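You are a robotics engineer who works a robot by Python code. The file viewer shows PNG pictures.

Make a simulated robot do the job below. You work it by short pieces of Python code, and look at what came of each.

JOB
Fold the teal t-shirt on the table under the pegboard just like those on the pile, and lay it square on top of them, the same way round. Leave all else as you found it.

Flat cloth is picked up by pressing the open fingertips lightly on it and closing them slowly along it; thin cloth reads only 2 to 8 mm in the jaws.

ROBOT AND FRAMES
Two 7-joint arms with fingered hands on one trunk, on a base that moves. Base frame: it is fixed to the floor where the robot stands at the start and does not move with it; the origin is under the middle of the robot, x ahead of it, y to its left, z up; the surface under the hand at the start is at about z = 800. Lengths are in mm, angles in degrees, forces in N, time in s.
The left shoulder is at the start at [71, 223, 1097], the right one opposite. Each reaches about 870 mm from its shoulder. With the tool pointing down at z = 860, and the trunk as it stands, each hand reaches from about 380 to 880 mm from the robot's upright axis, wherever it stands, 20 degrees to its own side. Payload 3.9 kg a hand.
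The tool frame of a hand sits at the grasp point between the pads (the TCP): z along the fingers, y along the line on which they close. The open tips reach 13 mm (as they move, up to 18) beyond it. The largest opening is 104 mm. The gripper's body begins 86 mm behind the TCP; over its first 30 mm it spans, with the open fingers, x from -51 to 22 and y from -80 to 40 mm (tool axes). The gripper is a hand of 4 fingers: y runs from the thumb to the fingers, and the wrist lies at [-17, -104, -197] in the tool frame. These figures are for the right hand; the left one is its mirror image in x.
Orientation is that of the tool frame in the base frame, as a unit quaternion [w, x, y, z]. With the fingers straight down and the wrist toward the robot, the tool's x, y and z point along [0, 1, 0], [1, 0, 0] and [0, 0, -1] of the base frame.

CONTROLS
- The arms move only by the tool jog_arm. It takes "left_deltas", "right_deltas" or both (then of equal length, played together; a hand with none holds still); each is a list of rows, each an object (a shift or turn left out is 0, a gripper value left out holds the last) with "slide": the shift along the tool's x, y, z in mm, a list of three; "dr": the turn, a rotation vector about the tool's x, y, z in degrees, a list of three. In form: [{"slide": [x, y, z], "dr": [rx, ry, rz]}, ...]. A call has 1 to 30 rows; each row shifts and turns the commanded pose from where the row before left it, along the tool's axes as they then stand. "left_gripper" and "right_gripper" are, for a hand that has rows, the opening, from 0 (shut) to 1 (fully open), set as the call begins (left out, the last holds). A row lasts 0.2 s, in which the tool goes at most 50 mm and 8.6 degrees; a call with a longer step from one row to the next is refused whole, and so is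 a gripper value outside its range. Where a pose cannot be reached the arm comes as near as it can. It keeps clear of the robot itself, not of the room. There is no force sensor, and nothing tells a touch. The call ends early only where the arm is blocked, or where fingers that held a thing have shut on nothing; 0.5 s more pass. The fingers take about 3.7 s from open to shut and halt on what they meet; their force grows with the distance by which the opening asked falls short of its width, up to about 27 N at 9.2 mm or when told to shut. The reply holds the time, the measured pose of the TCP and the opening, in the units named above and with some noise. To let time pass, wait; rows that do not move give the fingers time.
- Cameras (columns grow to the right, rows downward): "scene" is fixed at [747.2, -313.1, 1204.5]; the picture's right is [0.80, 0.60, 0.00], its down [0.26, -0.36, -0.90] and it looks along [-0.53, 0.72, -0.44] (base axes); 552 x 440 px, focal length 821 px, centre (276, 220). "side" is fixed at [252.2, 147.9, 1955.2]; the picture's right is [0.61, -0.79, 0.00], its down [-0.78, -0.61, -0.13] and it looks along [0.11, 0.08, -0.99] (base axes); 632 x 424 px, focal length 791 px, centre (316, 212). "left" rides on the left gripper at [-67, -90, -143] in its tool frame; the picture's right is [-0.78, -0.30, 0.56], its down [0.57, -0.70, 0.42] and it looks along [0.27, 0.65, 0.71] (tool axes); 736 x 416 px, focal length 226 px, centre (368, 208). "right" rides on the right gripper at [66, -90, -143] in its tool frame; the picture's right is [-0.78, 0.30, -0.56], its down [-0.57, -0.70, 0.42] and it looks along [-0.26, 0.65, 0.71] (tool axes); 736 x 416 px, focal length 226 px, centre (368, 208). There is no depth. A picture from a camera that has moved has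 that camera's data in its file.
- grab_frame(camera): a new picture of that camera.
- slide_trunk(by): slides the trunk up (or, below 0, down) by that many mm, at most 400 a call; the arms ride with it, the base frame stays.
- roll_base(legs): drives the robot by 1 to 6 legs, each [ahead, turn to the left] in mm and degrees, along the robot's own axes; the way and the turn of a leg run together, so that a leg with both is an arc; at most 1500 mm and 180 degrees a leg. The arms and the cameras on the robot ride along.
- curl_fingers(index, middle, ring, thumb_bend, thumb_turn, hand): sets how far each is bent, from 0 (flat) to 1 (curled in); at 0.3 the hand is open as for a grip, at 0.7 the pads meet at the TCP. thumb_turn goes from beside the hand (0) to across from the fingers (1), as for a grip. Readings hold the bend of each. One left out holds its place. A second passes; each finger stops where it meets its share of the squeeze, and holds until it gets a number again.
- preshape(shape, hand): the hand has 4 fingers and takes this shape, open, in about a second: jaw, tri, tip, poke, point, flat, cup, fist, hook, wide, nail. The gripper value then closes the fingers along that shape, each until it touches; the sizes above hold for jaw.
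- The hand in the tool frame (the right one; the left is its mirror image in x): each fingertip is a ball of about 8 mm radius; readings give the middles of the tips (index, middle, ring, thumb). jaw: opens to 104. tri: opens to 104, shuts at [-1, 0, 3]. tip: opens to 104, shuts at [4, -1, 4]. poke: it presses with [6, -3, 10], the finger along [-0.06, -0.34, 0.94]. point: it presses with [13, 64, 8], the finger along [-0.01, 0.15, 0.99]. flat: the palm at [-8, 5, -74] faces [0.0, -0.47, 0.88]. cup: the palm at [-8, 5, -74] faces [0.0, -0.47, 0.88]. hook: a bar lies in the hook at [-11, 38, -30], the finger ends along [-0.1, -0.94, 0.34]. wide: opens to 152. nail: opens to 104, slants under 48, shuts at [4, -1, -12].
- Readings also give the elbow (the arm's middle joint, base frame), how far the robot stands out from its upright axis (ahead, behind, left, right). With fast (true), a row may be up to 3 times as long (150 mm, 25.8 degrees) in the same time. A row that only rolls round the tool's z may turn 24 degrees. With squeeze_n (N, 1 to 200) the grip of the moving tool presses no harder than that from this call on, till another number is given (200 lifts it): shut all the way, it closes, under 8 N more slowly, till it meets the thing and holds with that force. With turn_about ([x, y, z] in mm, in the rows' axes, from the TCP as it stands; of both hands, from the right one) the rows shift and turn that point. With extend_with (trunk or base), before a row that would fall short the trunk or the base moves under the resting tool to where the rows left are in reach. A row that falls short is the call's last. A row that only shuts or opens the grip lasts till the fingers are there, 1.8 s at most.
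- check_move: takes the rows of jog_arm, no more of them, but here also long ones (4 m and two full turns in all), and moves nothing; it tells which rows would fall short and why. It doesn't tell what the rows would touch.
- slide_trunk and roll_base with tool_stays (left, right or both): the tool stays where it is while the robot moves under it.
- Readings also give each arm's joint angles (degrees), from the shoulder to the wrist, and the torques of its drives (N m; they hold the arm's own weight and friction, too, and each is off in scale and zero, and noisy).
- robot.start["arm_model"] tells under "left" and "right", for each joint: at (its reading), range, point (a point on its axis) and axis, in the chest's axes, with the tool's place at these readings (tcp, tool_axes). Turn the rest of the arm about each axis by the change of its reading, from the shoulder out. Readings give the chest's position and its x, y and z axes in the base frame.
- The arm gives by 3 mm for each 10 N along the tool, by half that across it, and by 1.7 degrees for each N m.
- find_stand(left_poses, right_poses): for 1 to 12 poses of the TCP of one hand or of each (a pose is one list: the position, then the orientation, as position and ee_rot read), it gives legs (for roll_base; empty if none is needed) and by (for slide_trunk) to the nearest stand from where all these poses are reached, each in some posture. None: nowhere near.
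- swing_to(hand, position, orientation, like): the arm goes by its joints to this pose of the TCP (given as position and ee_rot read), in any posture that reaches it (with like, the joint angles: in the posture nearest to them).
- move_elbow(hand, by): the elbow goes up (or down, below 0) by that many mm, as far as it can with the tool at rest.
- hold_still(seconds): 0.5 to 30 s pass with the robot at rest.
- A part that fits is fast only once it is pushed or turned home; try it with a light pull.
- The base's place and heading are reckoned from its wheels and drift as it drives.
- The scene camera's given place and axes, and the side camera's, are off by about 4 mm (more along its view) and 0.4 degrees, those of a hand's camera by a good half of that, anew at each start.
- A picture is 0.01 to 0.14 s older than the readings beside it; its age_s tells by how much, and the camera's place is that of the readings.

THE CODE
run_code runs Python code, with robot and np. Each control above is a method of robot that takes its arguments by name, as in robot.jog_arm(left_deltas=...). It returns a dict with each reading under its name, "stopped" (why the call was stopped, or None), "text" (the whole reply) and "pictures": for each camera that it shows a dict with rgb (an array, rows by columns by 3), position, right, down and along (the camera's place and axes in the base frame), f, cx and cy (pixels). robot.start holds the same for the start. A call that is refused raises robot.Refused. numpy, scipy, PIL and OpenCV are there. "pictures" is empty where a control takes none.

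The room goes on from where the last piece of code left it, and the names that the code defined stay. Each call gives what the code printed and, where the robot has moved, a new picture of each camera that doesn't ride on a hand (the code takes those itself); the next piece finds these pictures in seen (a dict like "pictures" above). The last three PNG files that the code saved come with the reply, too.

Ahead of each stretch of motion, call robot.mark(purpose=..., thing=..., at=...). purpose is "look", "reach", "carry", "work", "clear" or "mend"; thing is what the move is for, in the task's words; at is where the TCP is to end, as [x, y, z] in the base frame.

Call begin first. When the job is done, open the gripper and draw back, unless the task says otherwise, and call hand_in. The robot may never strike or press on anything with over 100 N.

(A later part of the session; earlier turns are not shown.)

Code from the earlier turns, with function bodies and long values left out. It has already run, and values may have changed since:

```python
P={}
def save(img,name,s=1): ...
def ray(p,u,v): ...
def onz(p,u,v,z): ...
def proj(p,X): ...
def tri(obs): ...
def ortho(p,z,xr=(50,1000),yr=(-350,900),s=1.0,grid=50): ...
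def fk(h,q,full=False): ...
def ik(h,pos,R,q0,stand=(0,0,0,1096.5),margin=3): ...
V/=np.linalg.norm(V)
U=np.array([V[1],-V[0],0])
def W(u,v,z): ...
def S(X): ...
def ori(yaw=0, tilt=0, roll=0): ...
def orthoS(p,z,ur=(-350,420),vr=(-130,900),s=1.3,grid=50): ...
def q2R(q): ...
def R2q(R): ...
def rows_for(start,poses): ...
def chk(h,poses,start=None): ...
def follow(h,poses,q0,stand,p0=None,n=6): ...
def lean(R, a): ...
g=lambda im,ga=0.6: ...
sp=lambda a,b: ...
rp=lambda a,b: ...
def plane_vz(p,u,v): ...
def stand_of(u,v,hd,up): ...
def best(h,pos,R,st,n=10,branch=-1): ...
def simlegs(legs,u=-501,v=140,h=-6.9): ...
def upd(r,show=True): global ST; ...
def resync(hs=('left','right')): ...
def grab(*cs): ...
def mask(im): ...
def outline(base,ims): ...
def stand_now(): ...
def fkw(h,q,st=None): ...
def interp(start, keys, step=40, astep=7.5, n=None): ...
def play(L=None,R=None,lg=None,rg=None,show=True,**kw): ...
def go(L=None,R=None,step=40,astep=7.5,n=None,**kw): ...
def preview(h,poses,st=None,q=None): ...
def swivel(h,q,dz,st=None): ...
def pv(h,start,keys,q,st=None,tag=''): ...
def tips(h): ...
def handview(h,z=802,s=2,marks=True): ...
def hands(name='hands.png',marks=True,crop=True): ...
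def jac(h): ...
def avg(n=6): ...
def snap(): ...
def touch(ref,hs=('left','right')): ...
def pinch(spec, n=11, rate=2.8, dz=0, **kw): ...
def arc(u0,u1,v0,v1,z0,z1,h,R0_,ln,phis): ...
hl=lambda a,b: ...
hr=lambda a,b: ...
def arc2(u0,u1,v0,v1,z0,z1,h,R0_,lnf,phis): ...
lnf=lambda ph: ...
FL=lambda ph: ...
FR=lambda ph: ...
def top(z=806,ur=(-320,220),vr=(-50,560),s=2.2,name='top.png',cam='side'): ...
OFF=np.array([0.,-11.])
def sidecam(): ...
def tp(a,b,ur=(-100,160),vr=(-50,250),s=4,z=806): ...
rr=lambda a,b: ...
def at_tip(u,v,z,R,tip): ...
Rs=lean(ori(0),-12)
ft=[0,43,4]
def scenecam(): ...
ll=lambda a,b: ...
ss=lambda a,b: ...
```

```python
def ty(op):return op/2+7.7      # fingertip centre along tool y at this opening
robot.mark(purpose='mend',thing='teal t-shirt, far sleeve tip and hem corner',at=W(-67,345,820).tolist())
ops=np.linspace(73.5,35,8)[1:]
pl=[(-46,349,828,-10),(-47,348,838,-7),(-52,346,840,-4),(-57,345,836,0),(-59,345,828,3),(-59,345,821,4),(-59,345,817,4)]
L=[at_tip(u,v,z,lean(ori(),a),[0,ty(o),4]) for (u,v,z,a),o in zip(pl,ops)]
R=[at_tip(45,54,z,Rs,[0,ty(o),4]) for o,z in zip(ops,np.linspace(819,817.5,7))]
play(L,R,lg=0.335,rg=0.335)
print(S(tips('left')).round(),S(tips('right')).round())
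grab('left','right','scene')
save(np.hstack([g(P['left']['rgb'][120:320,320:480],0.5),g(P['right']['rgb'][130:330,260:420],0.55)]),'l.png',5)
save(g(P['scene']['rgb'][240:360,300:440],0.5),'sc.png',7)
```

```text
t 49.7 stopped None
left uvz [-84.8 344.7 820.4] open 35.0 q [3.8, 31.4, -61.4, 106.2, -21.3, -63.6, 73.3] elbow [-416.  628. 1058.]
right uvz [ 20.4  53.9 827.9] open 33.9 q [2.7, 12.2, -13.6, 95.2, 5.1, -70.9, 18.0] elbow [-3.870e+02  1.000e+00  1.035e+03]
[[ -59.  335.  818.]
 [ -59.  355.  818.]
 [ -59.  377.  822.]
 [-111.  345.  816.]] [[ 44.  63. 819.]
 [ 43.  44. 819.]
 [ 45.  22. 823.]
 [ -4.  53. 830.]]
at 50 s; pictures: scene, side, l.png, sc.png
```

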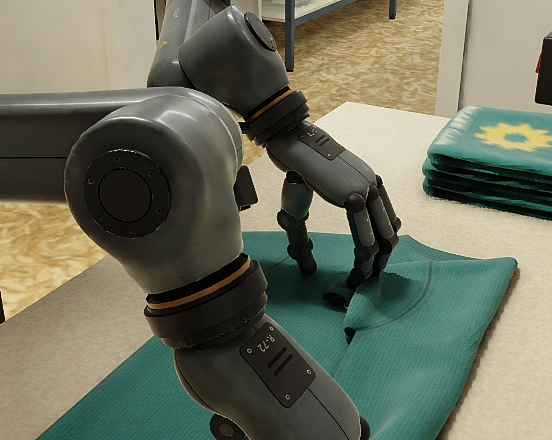

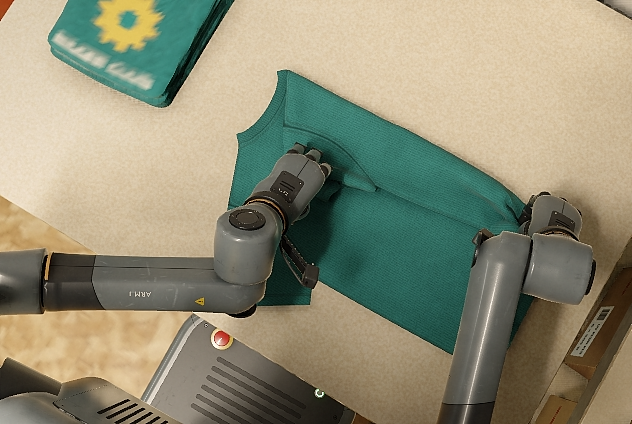

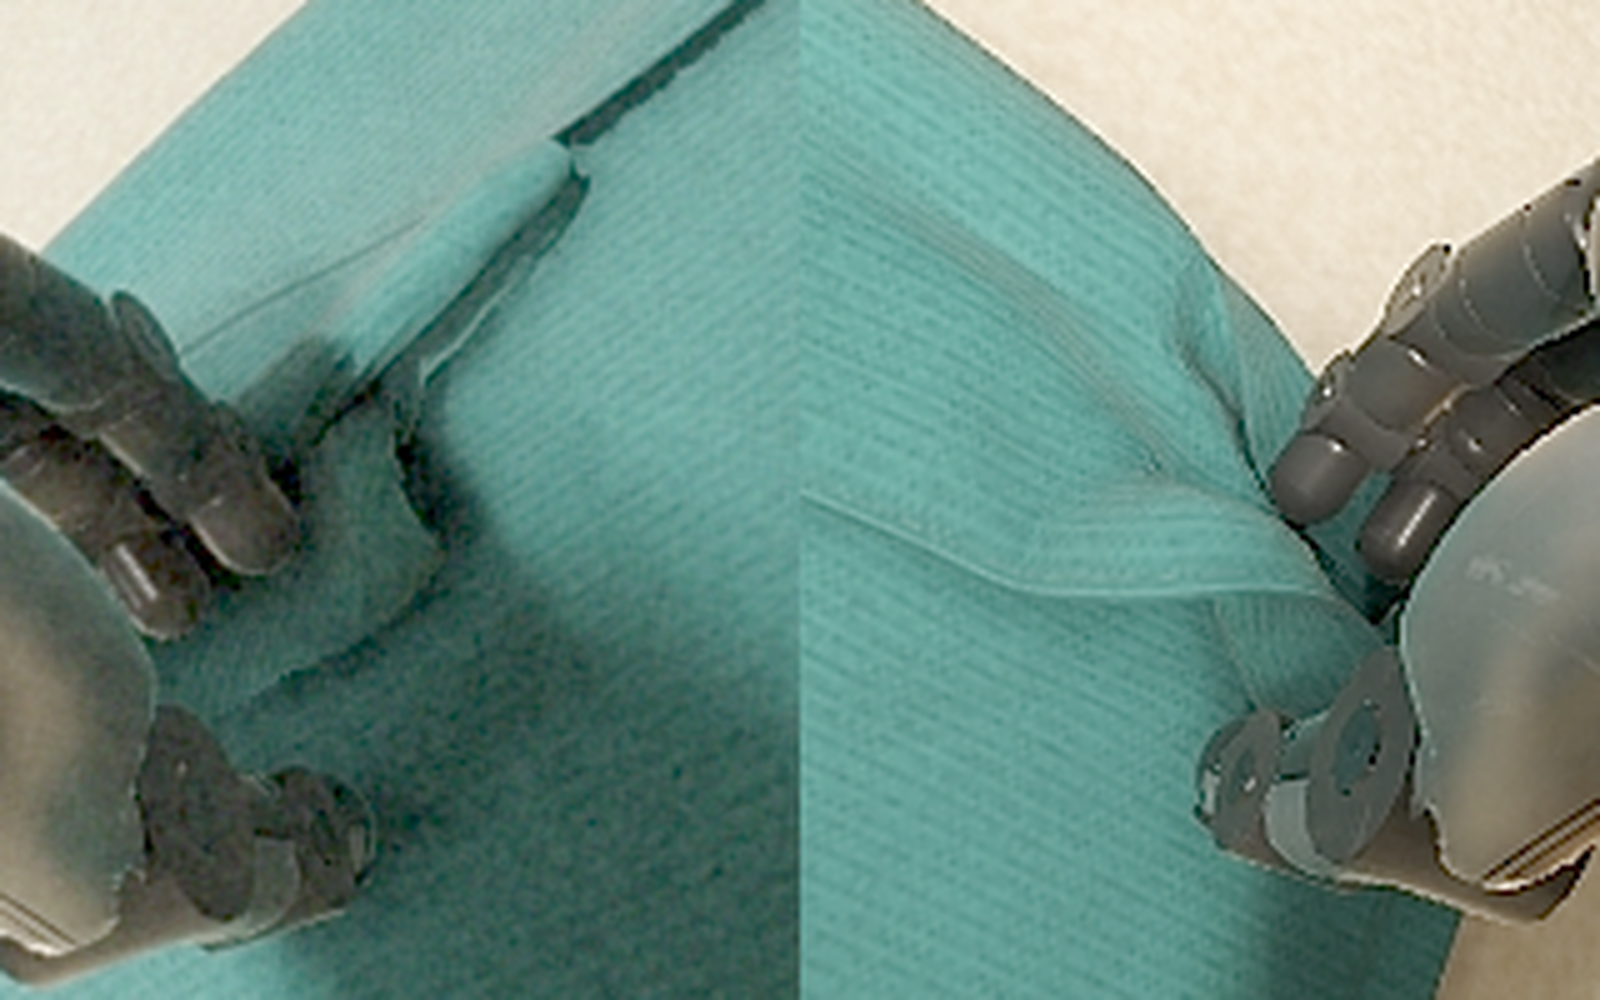

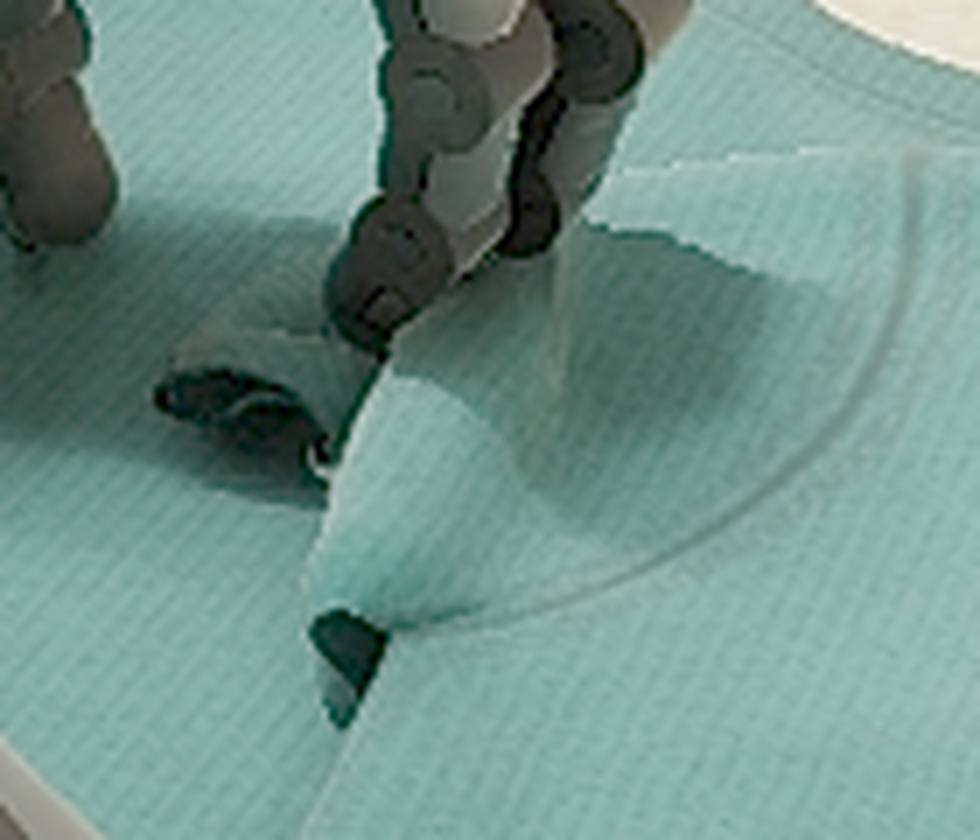

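```python
ops=[30,24,18,12,7,3,2,2]
L=[at_tip(-60,345,816,lean(ori(),a),[0,ty(o),4]) for o,a in zip(ops,[8,10,10,10,10,10,10,10])]
R=[at_tip(u,53,817.5,lean(ori(),a),[0,ty(o),4]) for o,a,u in zip(ops,[-7,-4,-4,-4,-4,-4,-4,-4],[44,43,42,41,40,39,39,39])]
play(L,R,lg=0,rg=0,squeeze_n=12)
print(S(tips('left')).round(),S(tips('right')).round())
grab('left','right','scene')
save(np.hstack([g(P['left']['rgb'][120:320,320:480],0.5),g(P['right']['rgb'][130:330,260:420],0.55)]),'l.png',5)
save(g(P['scene']['rgb'][240:360,300:440],0.5),'sc.png',7)
```

```text
t 52.2 stopped None
left uvz [-69.  345.  820.1] open 0.0 q [3.3, 30.8, -61.3, 102.7, -29.4, -59.1, 78.1] elbow [-419.  625. 1057.]
right uvz [ 30.5  53.2 823.2] open 0.0 q [-0.6, 11.8, -14.2, 95.7, 1.0, -61.0, 19.2] elbow [-405.    2. 1032.]
[[-62. 337. 816.]
 [-64. 355. 816.]
 [-70. 374. 821.]
 [-78. 345. 814.]] [[ 37.  60. 818.]
 [ 35.  42. 818.]
 [ 30.  24. 822.]
 [ 23.  52. 819.]]
at 52 s; pictures: scene, side, l.png, sc.png
```

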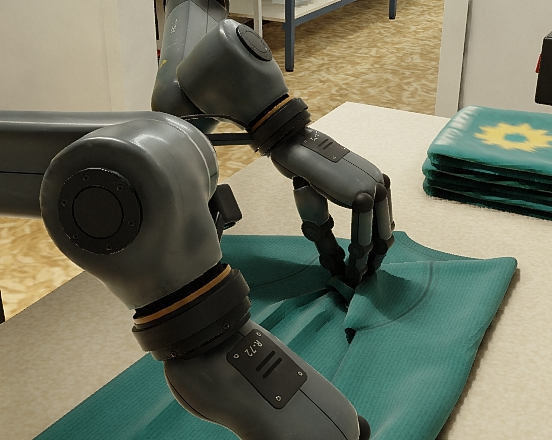

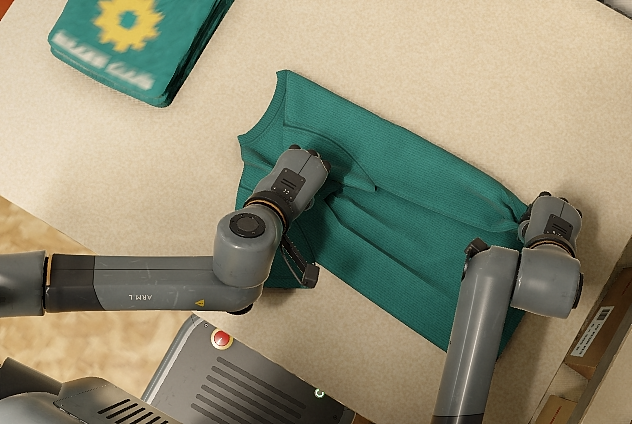

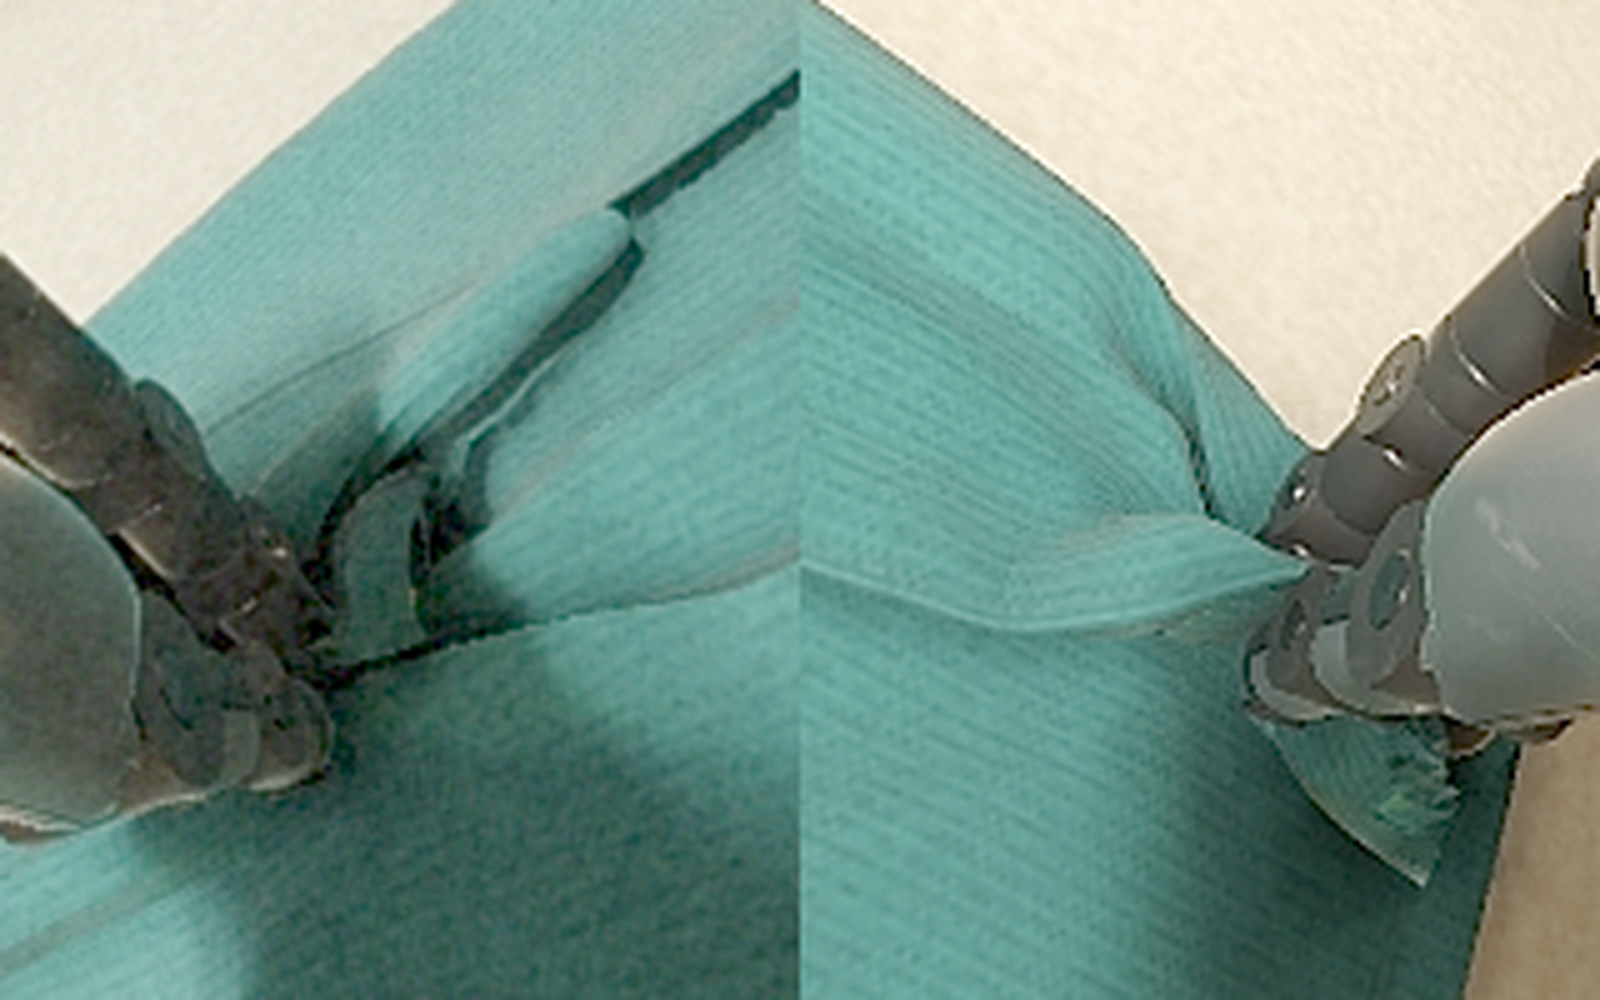

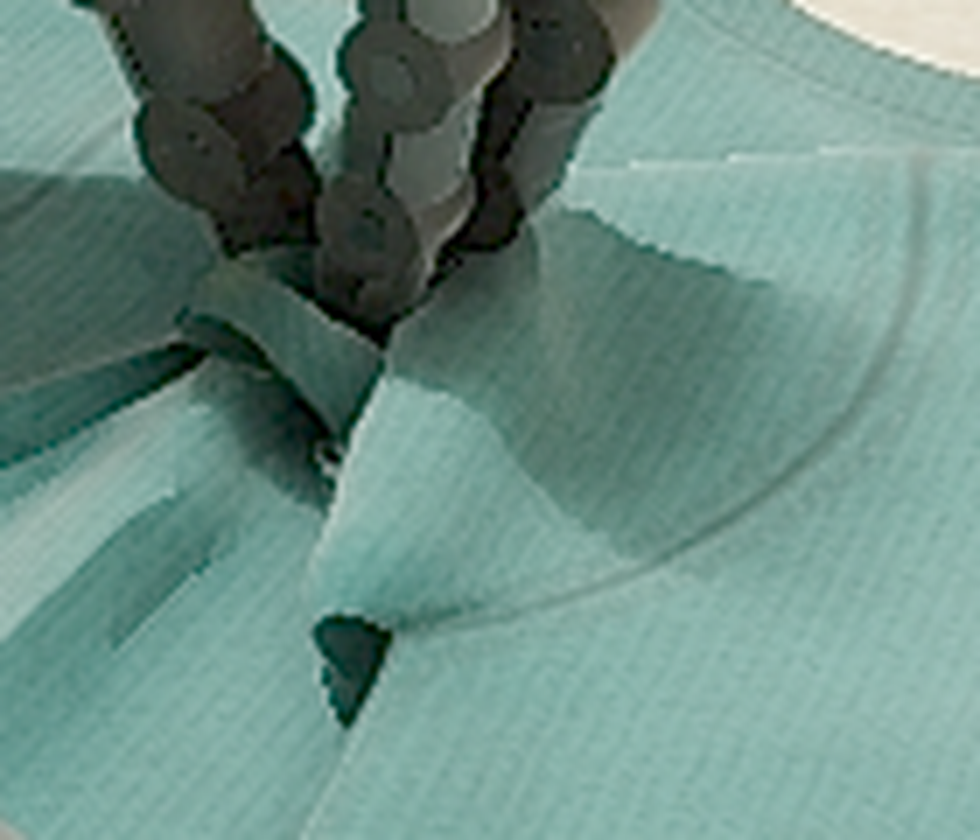

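```python
ops=[4,9,15,20,26,31,35,35]
us=[-79,-83,-88,-94,-100,-106,-111,-113]
ls=[13,16,16,15,14,13,12,12]
zs=[811.5,809.5,809,809,809,809,809,809]
L=[at_tip(u,345,z,lean(ori(),a),[0,-ty(o),3.5]) for o,u,a,z in zip(ops,us,ls,zs)]
ref=snap()
play(L,None,lg=0.335);touch(ref,['left'])
print(S(tips('left')).round())
grab('left','scene')
save(g(P['left']['rgb'][100:340,320:560],0.5),'l.png',4)
save(g(P['scene']['rgb'][220:380,260:460],0.5),'sc.png',5);top()
```

```text
t 54.3 stopped None
left uvz [-88.6 345.2 820. ] open 31.9 q [0.4, 32.1, -62.8, 103.9, -35.5, -58.8, 81.8] elbow [-435.  630. 1059.]
right uvz [ 30.3  53.3 823.5] open 0.0 q [-0.6, 11.8, -14.2, 95.7, 1.0, -60.9, 19.2] elbow [-406.    2. 1033.]
left cmd z 817.7 meas [-88.6 345.2 820. ] F [ 4.  -1.6 -0.6] open 31.9 bend [0.56, 0.57, 0.56, 0.58, 1.0] tipz [3.4, 5.2, 0.4, 4.0]
[[ -63.  336.  822.]
 [ -64.  357.  820.]
 [ -63.  377.  825.]
 [-110.  345.  811.]]
at 55 s; pictures: scene, side, l.png, sc.png, top.png
```

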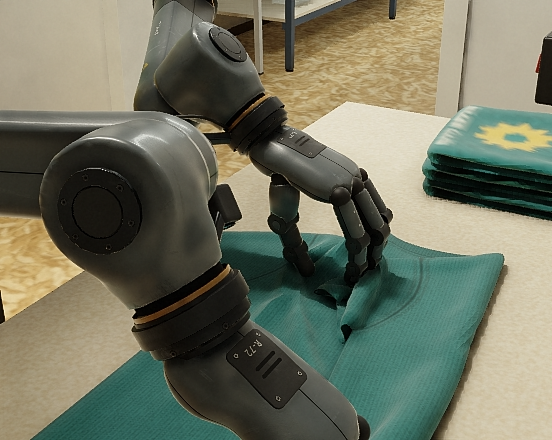

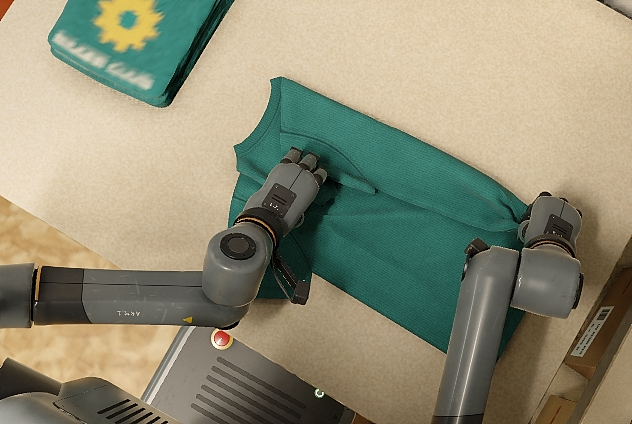

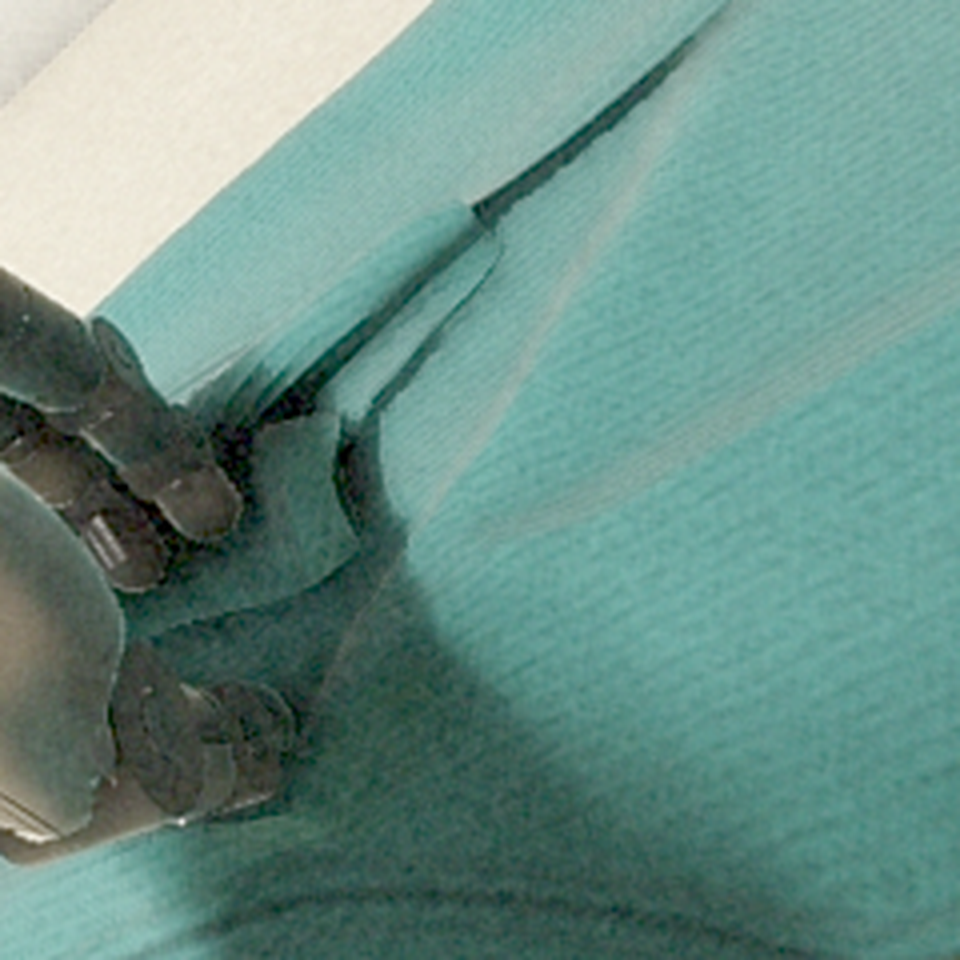

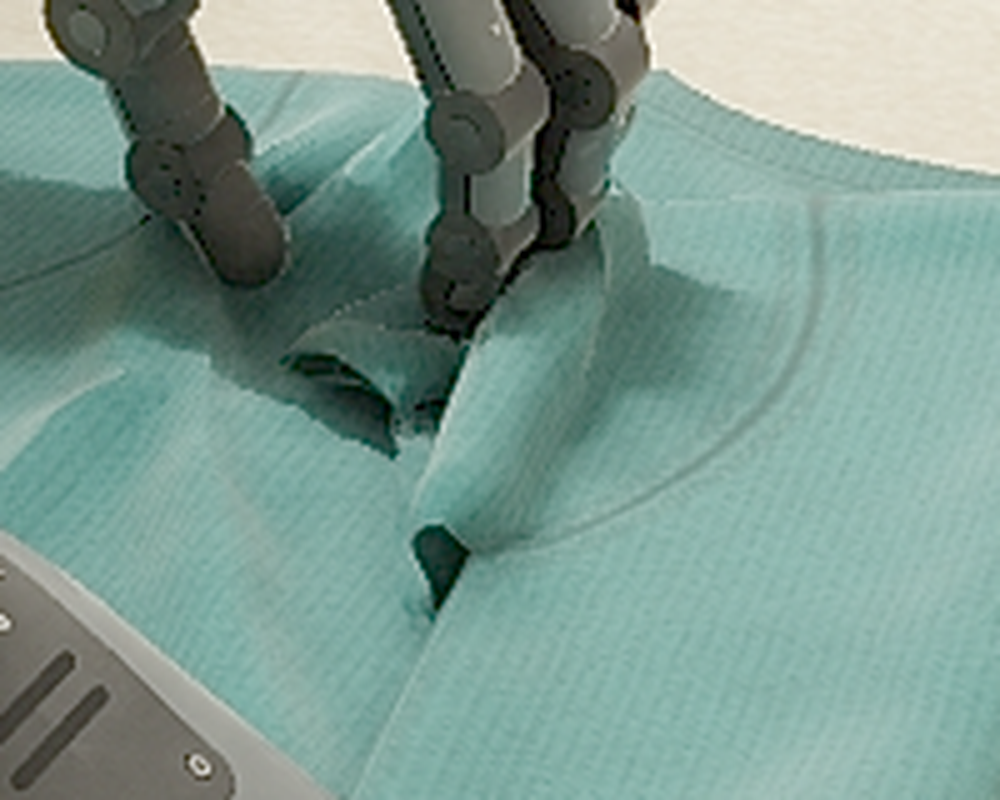

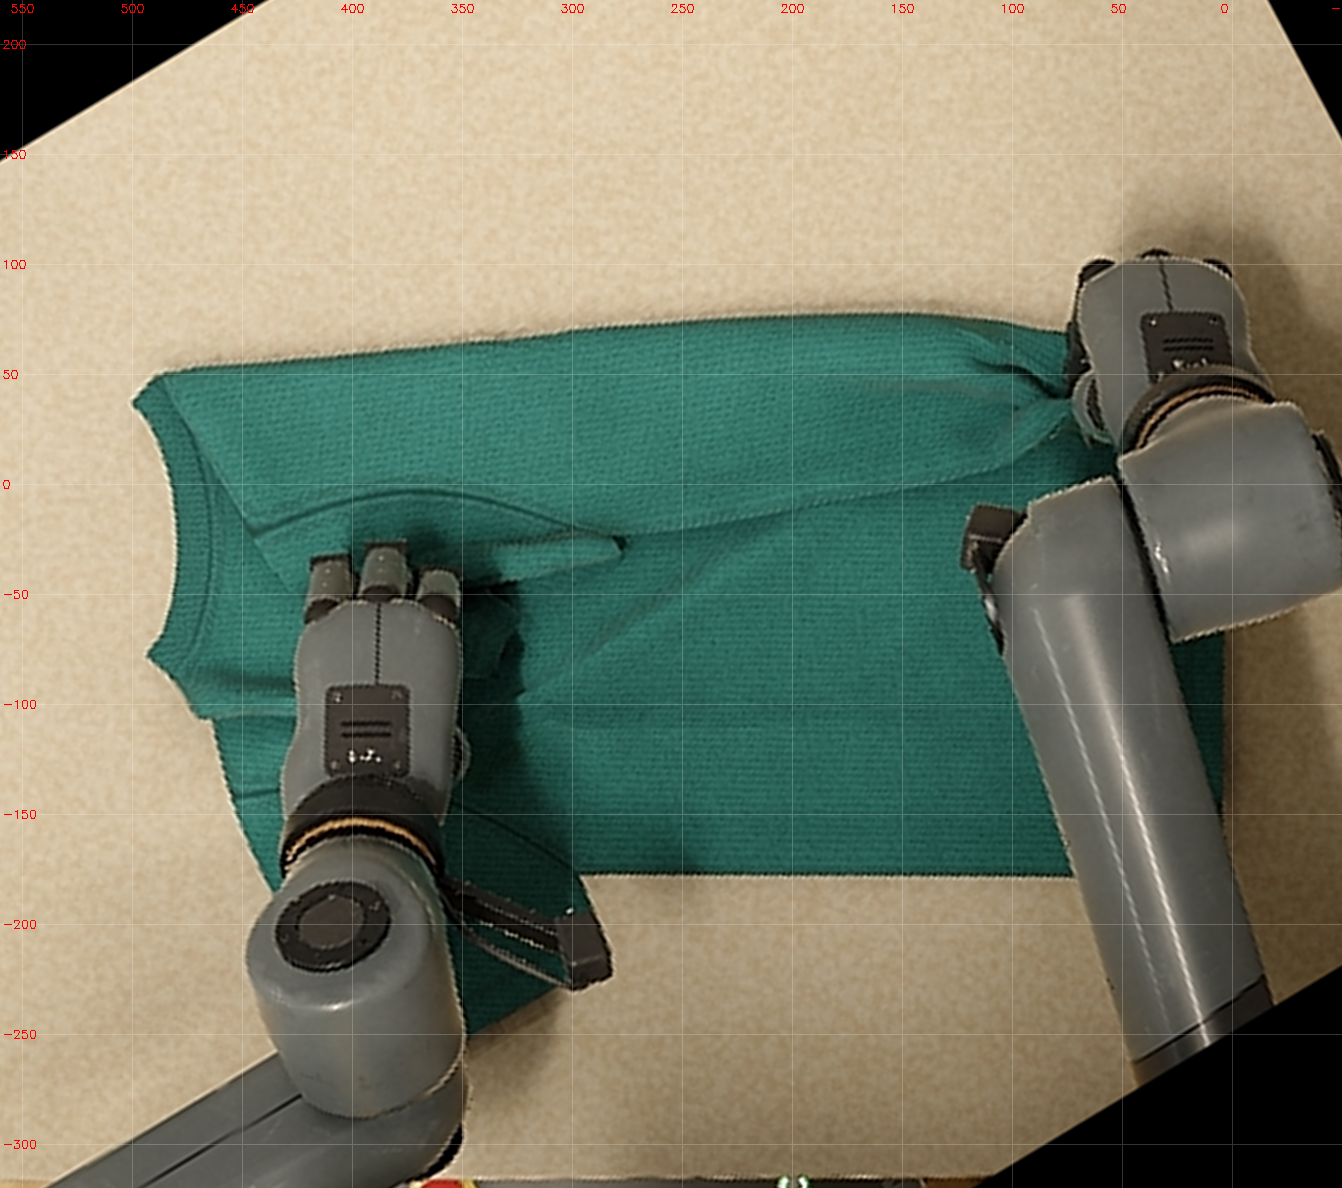

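```python
play([at_tip(-62,345,819,lean(ori(),4),[0,ty(32),4]),at_tip(-61,345,817,lean(ori(),1),[0,ty(32),4])],None,show=False)
print(S(tips('left')).round(1))
ops=[27,21,16,10,5,2,2]
L=[at_tip(-61,345,816,lean(ori(),1),[0,ty(o),4]) for o in ops]
play(L,None,lg=0,show=False)
print(S(tips('left')).round(1))
grab('left','scene')
save(g(P['left']['rgb'][100:340,320:560],0.5),'l.png',4)
save(g(P['scene']['rgb'][220:380,260:460],0.5),'sc.png',5)
```

```text
[[ -59.3  336.2  818.6]
 [ -60.4  357.   816.9]
 [ -58.9  376.7  821.7]
 [-111.6  345.1  818.4]]
[[-65.3 338.2 815.9]
 [-68.5 355.8 816.1]
 [-67.5 374.6 819.5]
 [-77.2 344.4 816.5]]
at 58 s; pictures: scene, side, l.png, sc.png
```

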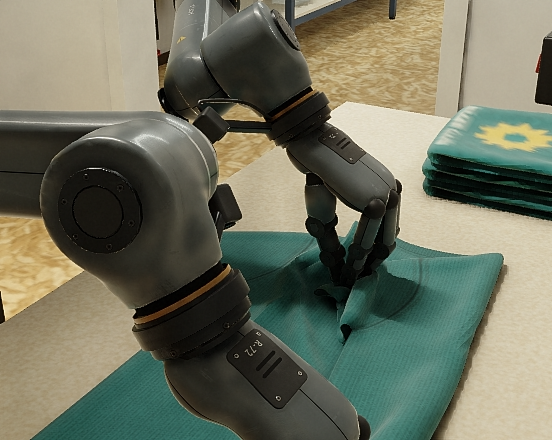

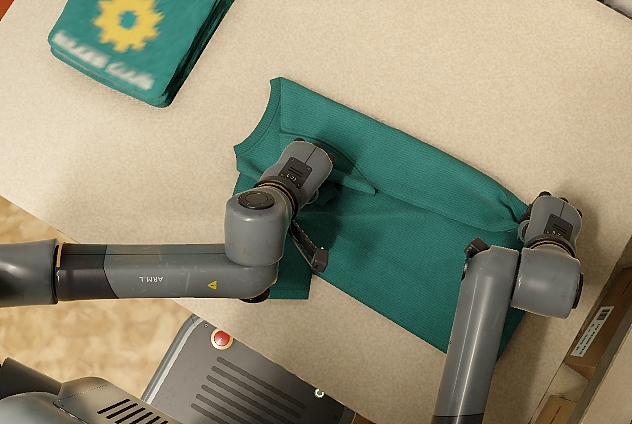

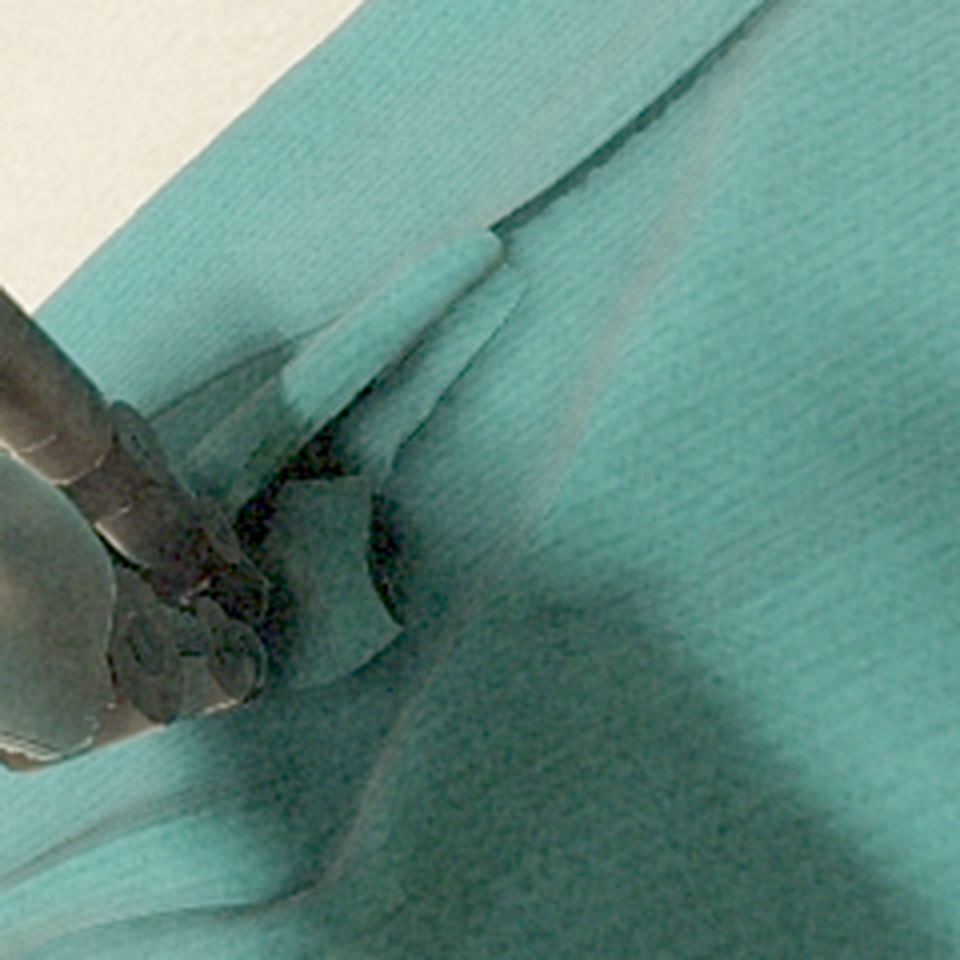

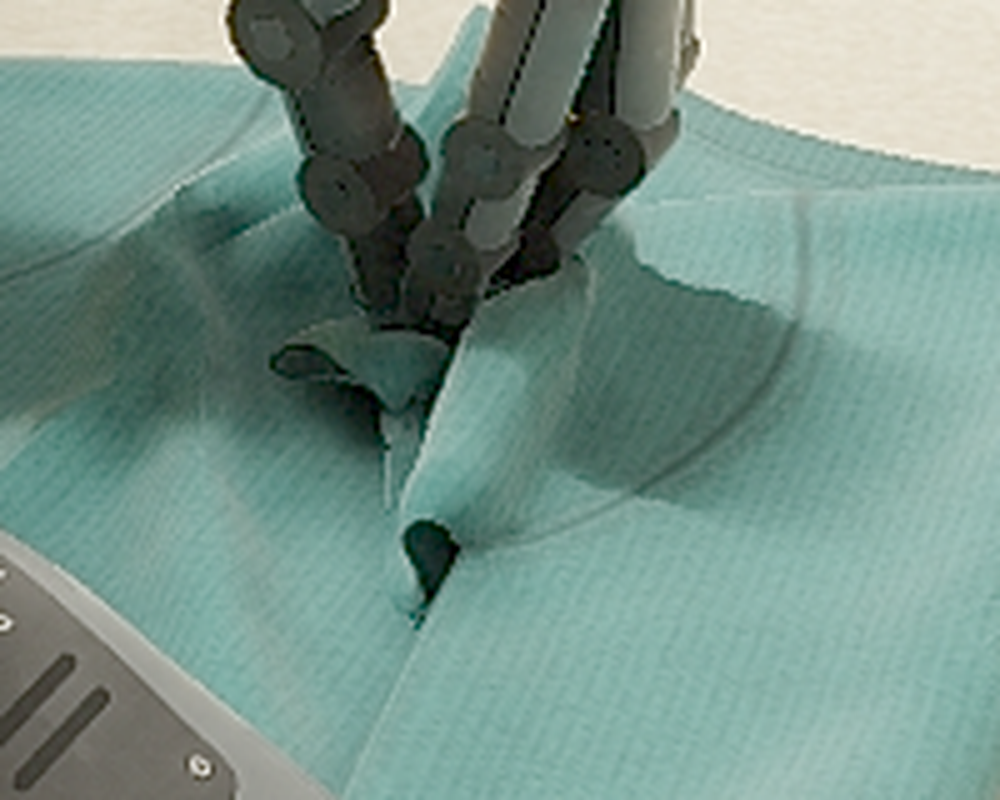

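```python
ll=lambda a,b:(P['left'],320+a/4,100+b/4)
ss=lambda a,b:(scenecam(),260+a/5,220+b/5)
for nm,a,b in [('corner',(403,630),(272,365)),('mid',(375,565),(335,352)),('root',(372,478),(400,410)),('lower corner',(522,290),(412,620)),('seam edge',(300,688),(335,318)),('armpit',(495,230),(460,550))]:
    X,e=tri([ll(*a),ss(*b)]);print(nm,S(X).round(),e)
save(np.hstack([orthoS(P['left'],814,(-140,0),(260,400),5,20),orthoS(scenecam(),814,(-140,0),(260,400),5,20)]),'o.png')
```

```text
corner [-86. 315. 809.] [array([-3.2, -1.1]), array([-2.3,  1.3])]
mid [-74. 314. 815.] [array([-4.9, -1.6]), array([-3.5,  2.2])]
root [-56. 306. 812.] [array([-3.8, -1.1]), array([-2.9,  2. ])]
lower corner [-32. 261. 803.] [array([-3.9, -0.9]), array([-3.4,  1.9])]
seam edge [-84. 339. 807.] [array([-2.7, -0.9]), array([-1.9,  1.3])]
armpit [-25. 260. 819.] [array([-6.5, -1.5]), array([-5.4,  3.3])]
at 58 s; pictures: o.png
```

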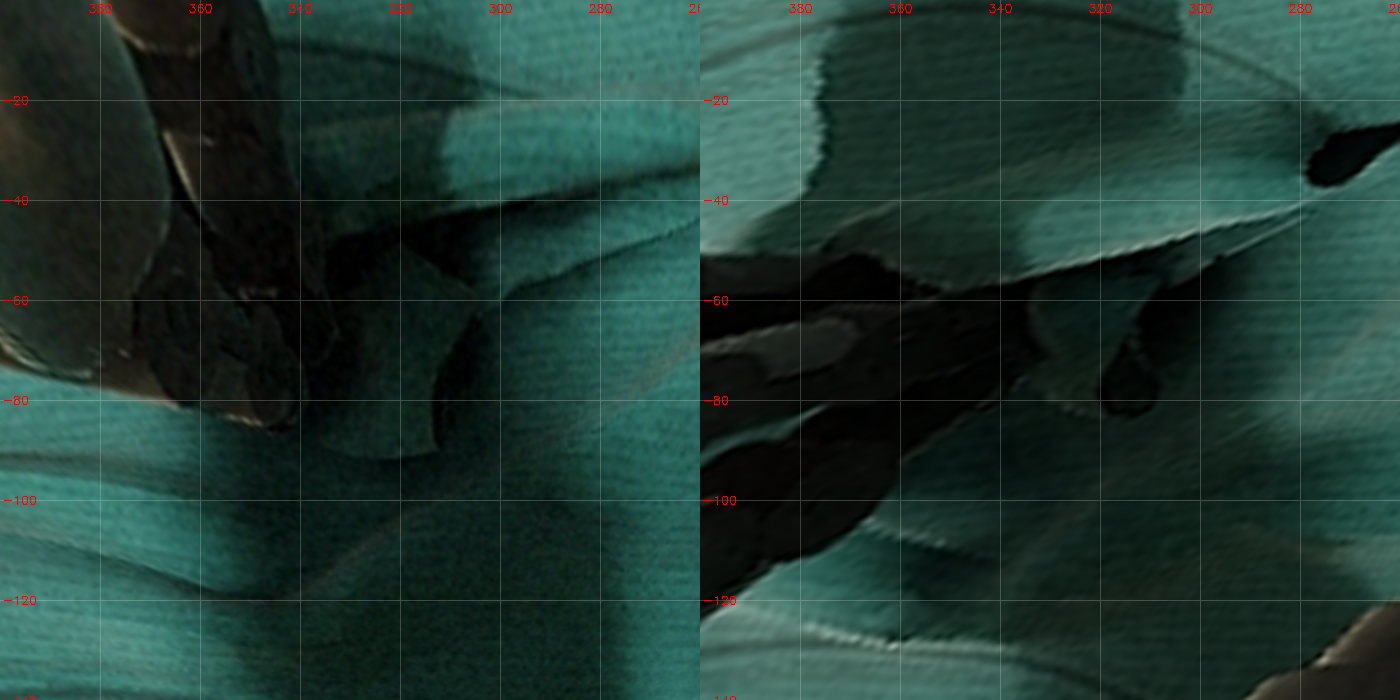

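```python
ops=[5,11,17,22,25,25,25]
pl=[(-61,345,824),(-60,340,832),(-59,330,834),(-59,323,831),(-59,322,824),(-59,322,818),(-59,322,815.5)]
L=[at_tip(u,v,z,lean(ori(),3),[0,ty(o),4]) for (u,v,z),o in zip(pl,ops)]
play(L,None,lg=0.245,show=False)
print(S(tips('left')).round(1))
grab('left','scene')
save(g(P['left']['rgb'][140:300,340:500],0.45),'l.png',6)
save(g(P['scene']['rgb'][240:360,280:400],0.45),'sc.png',8)
```

```text
[[ -57.8  312.8  816.7]
 [ -58.6  333.2  816.8]
 [ -57.9  352.9  820.3]
 [-100.2  321.5  815.4]]
at 60 s; pictures: scene, side, l.png, sc.png
```

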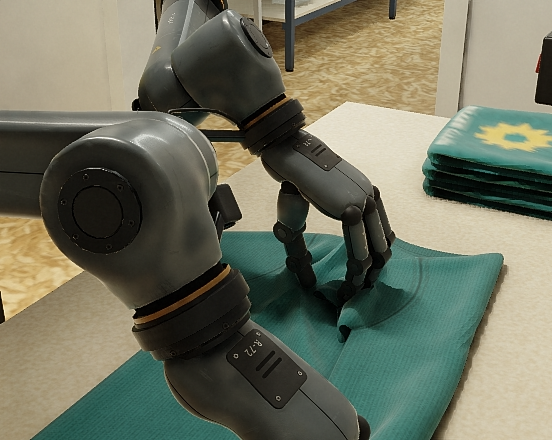

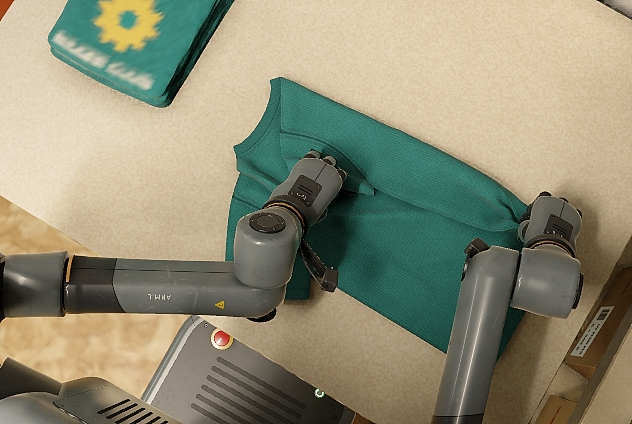

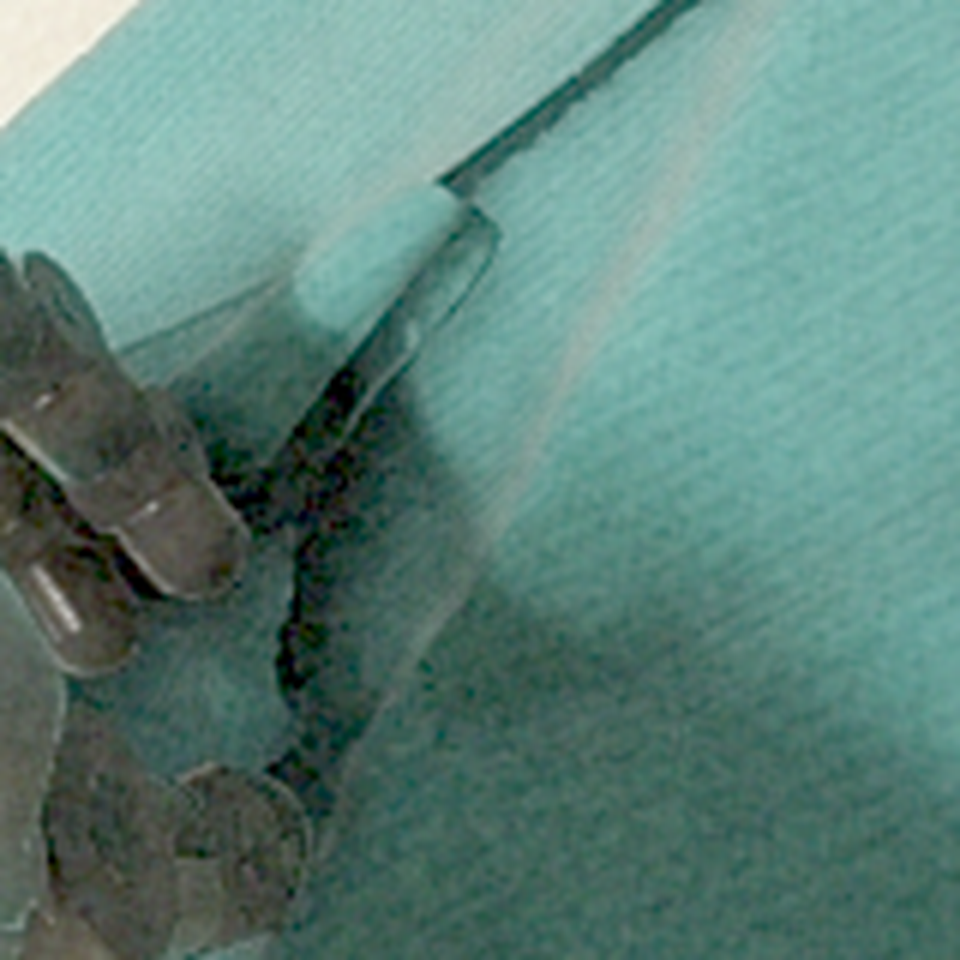

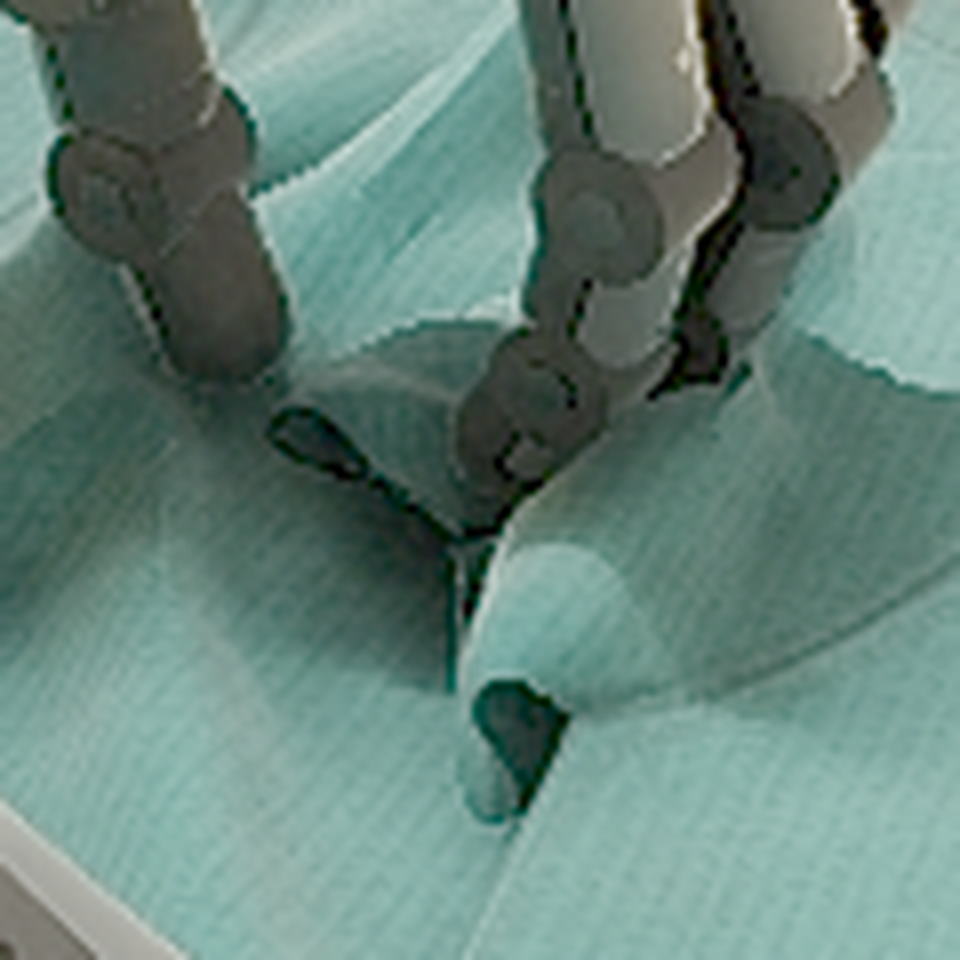

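```python
ops=[22,17,11,6,2,2]
L=[at_tip(-59,320,813.3,lean(ori(),3),[0,ty(o),4]) for o in ops]
play(L,None,lg=0,show=False)
print(S(tips('left')).round(1))
grab('left','scene')
save(g(P['left']['rgb'][140:300,340:500],0.45),'l.png',6)
save(g(P['scene']['rgb'][240:360,280:400],0.45),'sc.png',8)
```

```text
[[-62.9 311.7 815. ]
 [-62.9 330.8 813.7]
 [-67.1 348.9 818.2]
 [-76.4 320.3 813.8]]
at 61 s; pictures: scene, side, l.png, sc.png
```

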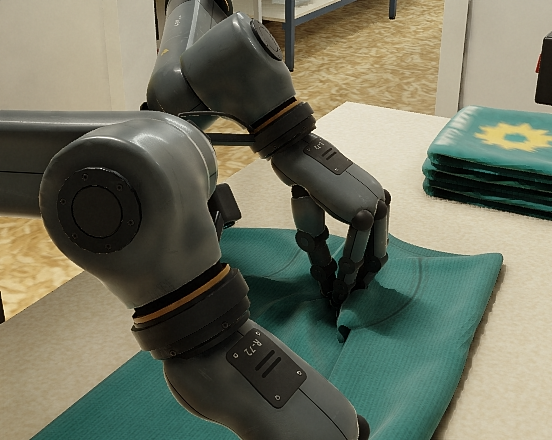

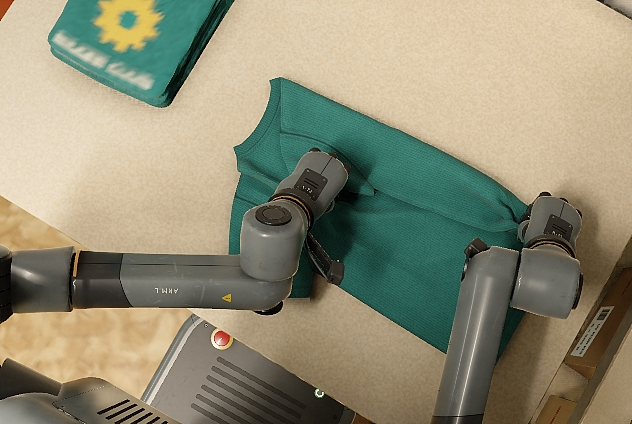

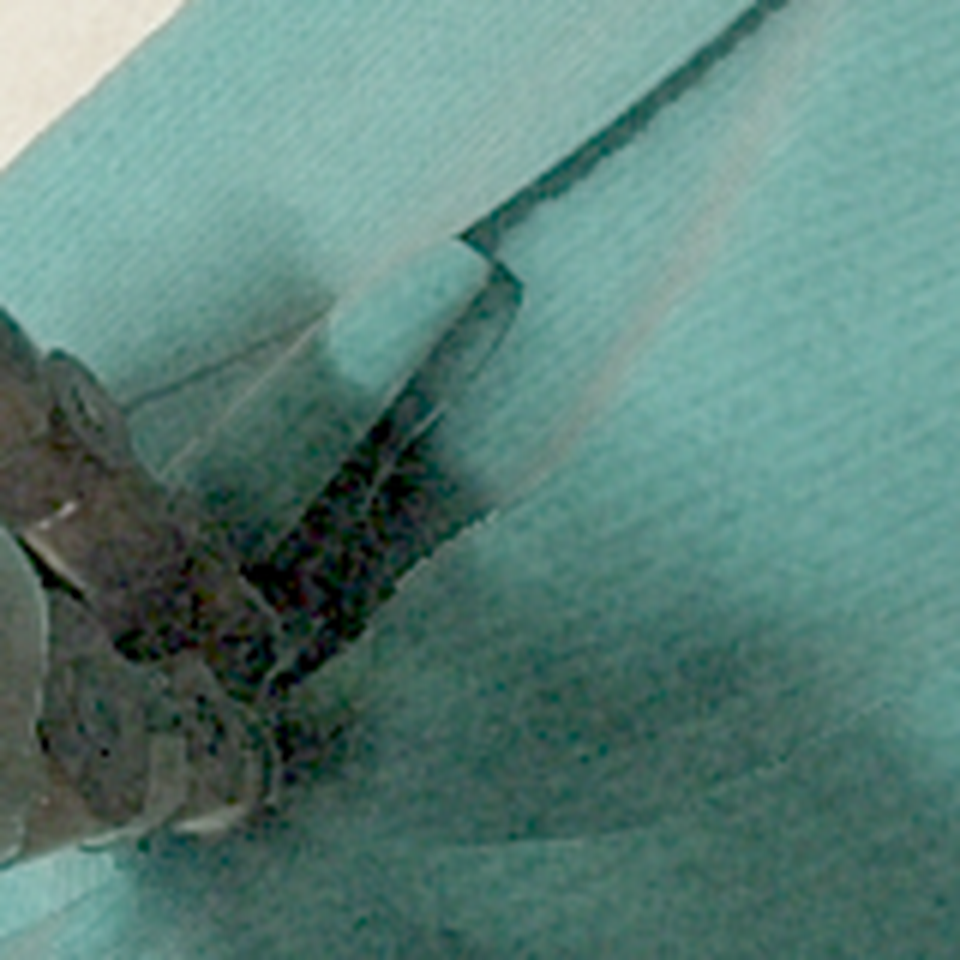

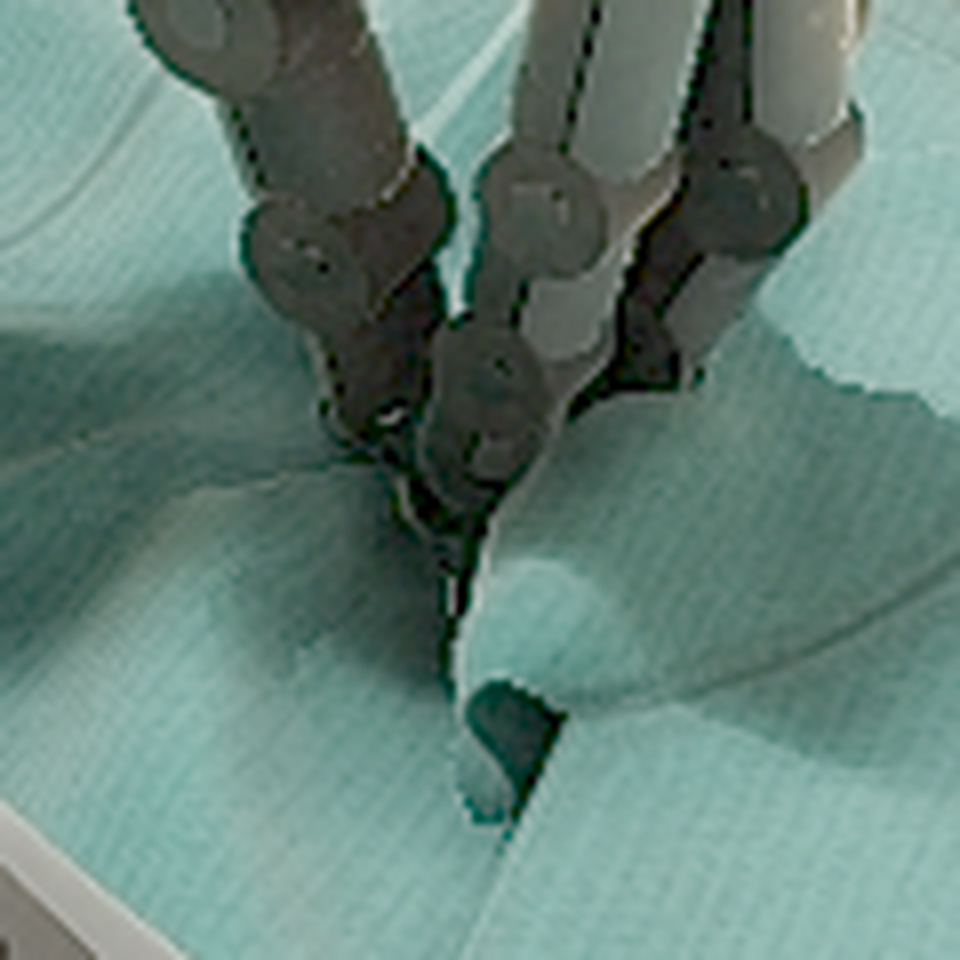

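```python
go(L=[(W(-66,322,850),ori())],step=10,show=False)
grab('left','scene')
save(g(P['left']['rgb'][140:300,340:500],0.45),'l.png',6)
save(g(P['scene']['rgb'][220:360,270:410],0.45),'sc.png',7)
```

```text
at 63 s; pictures: scene, side, l.png, sc.png
```

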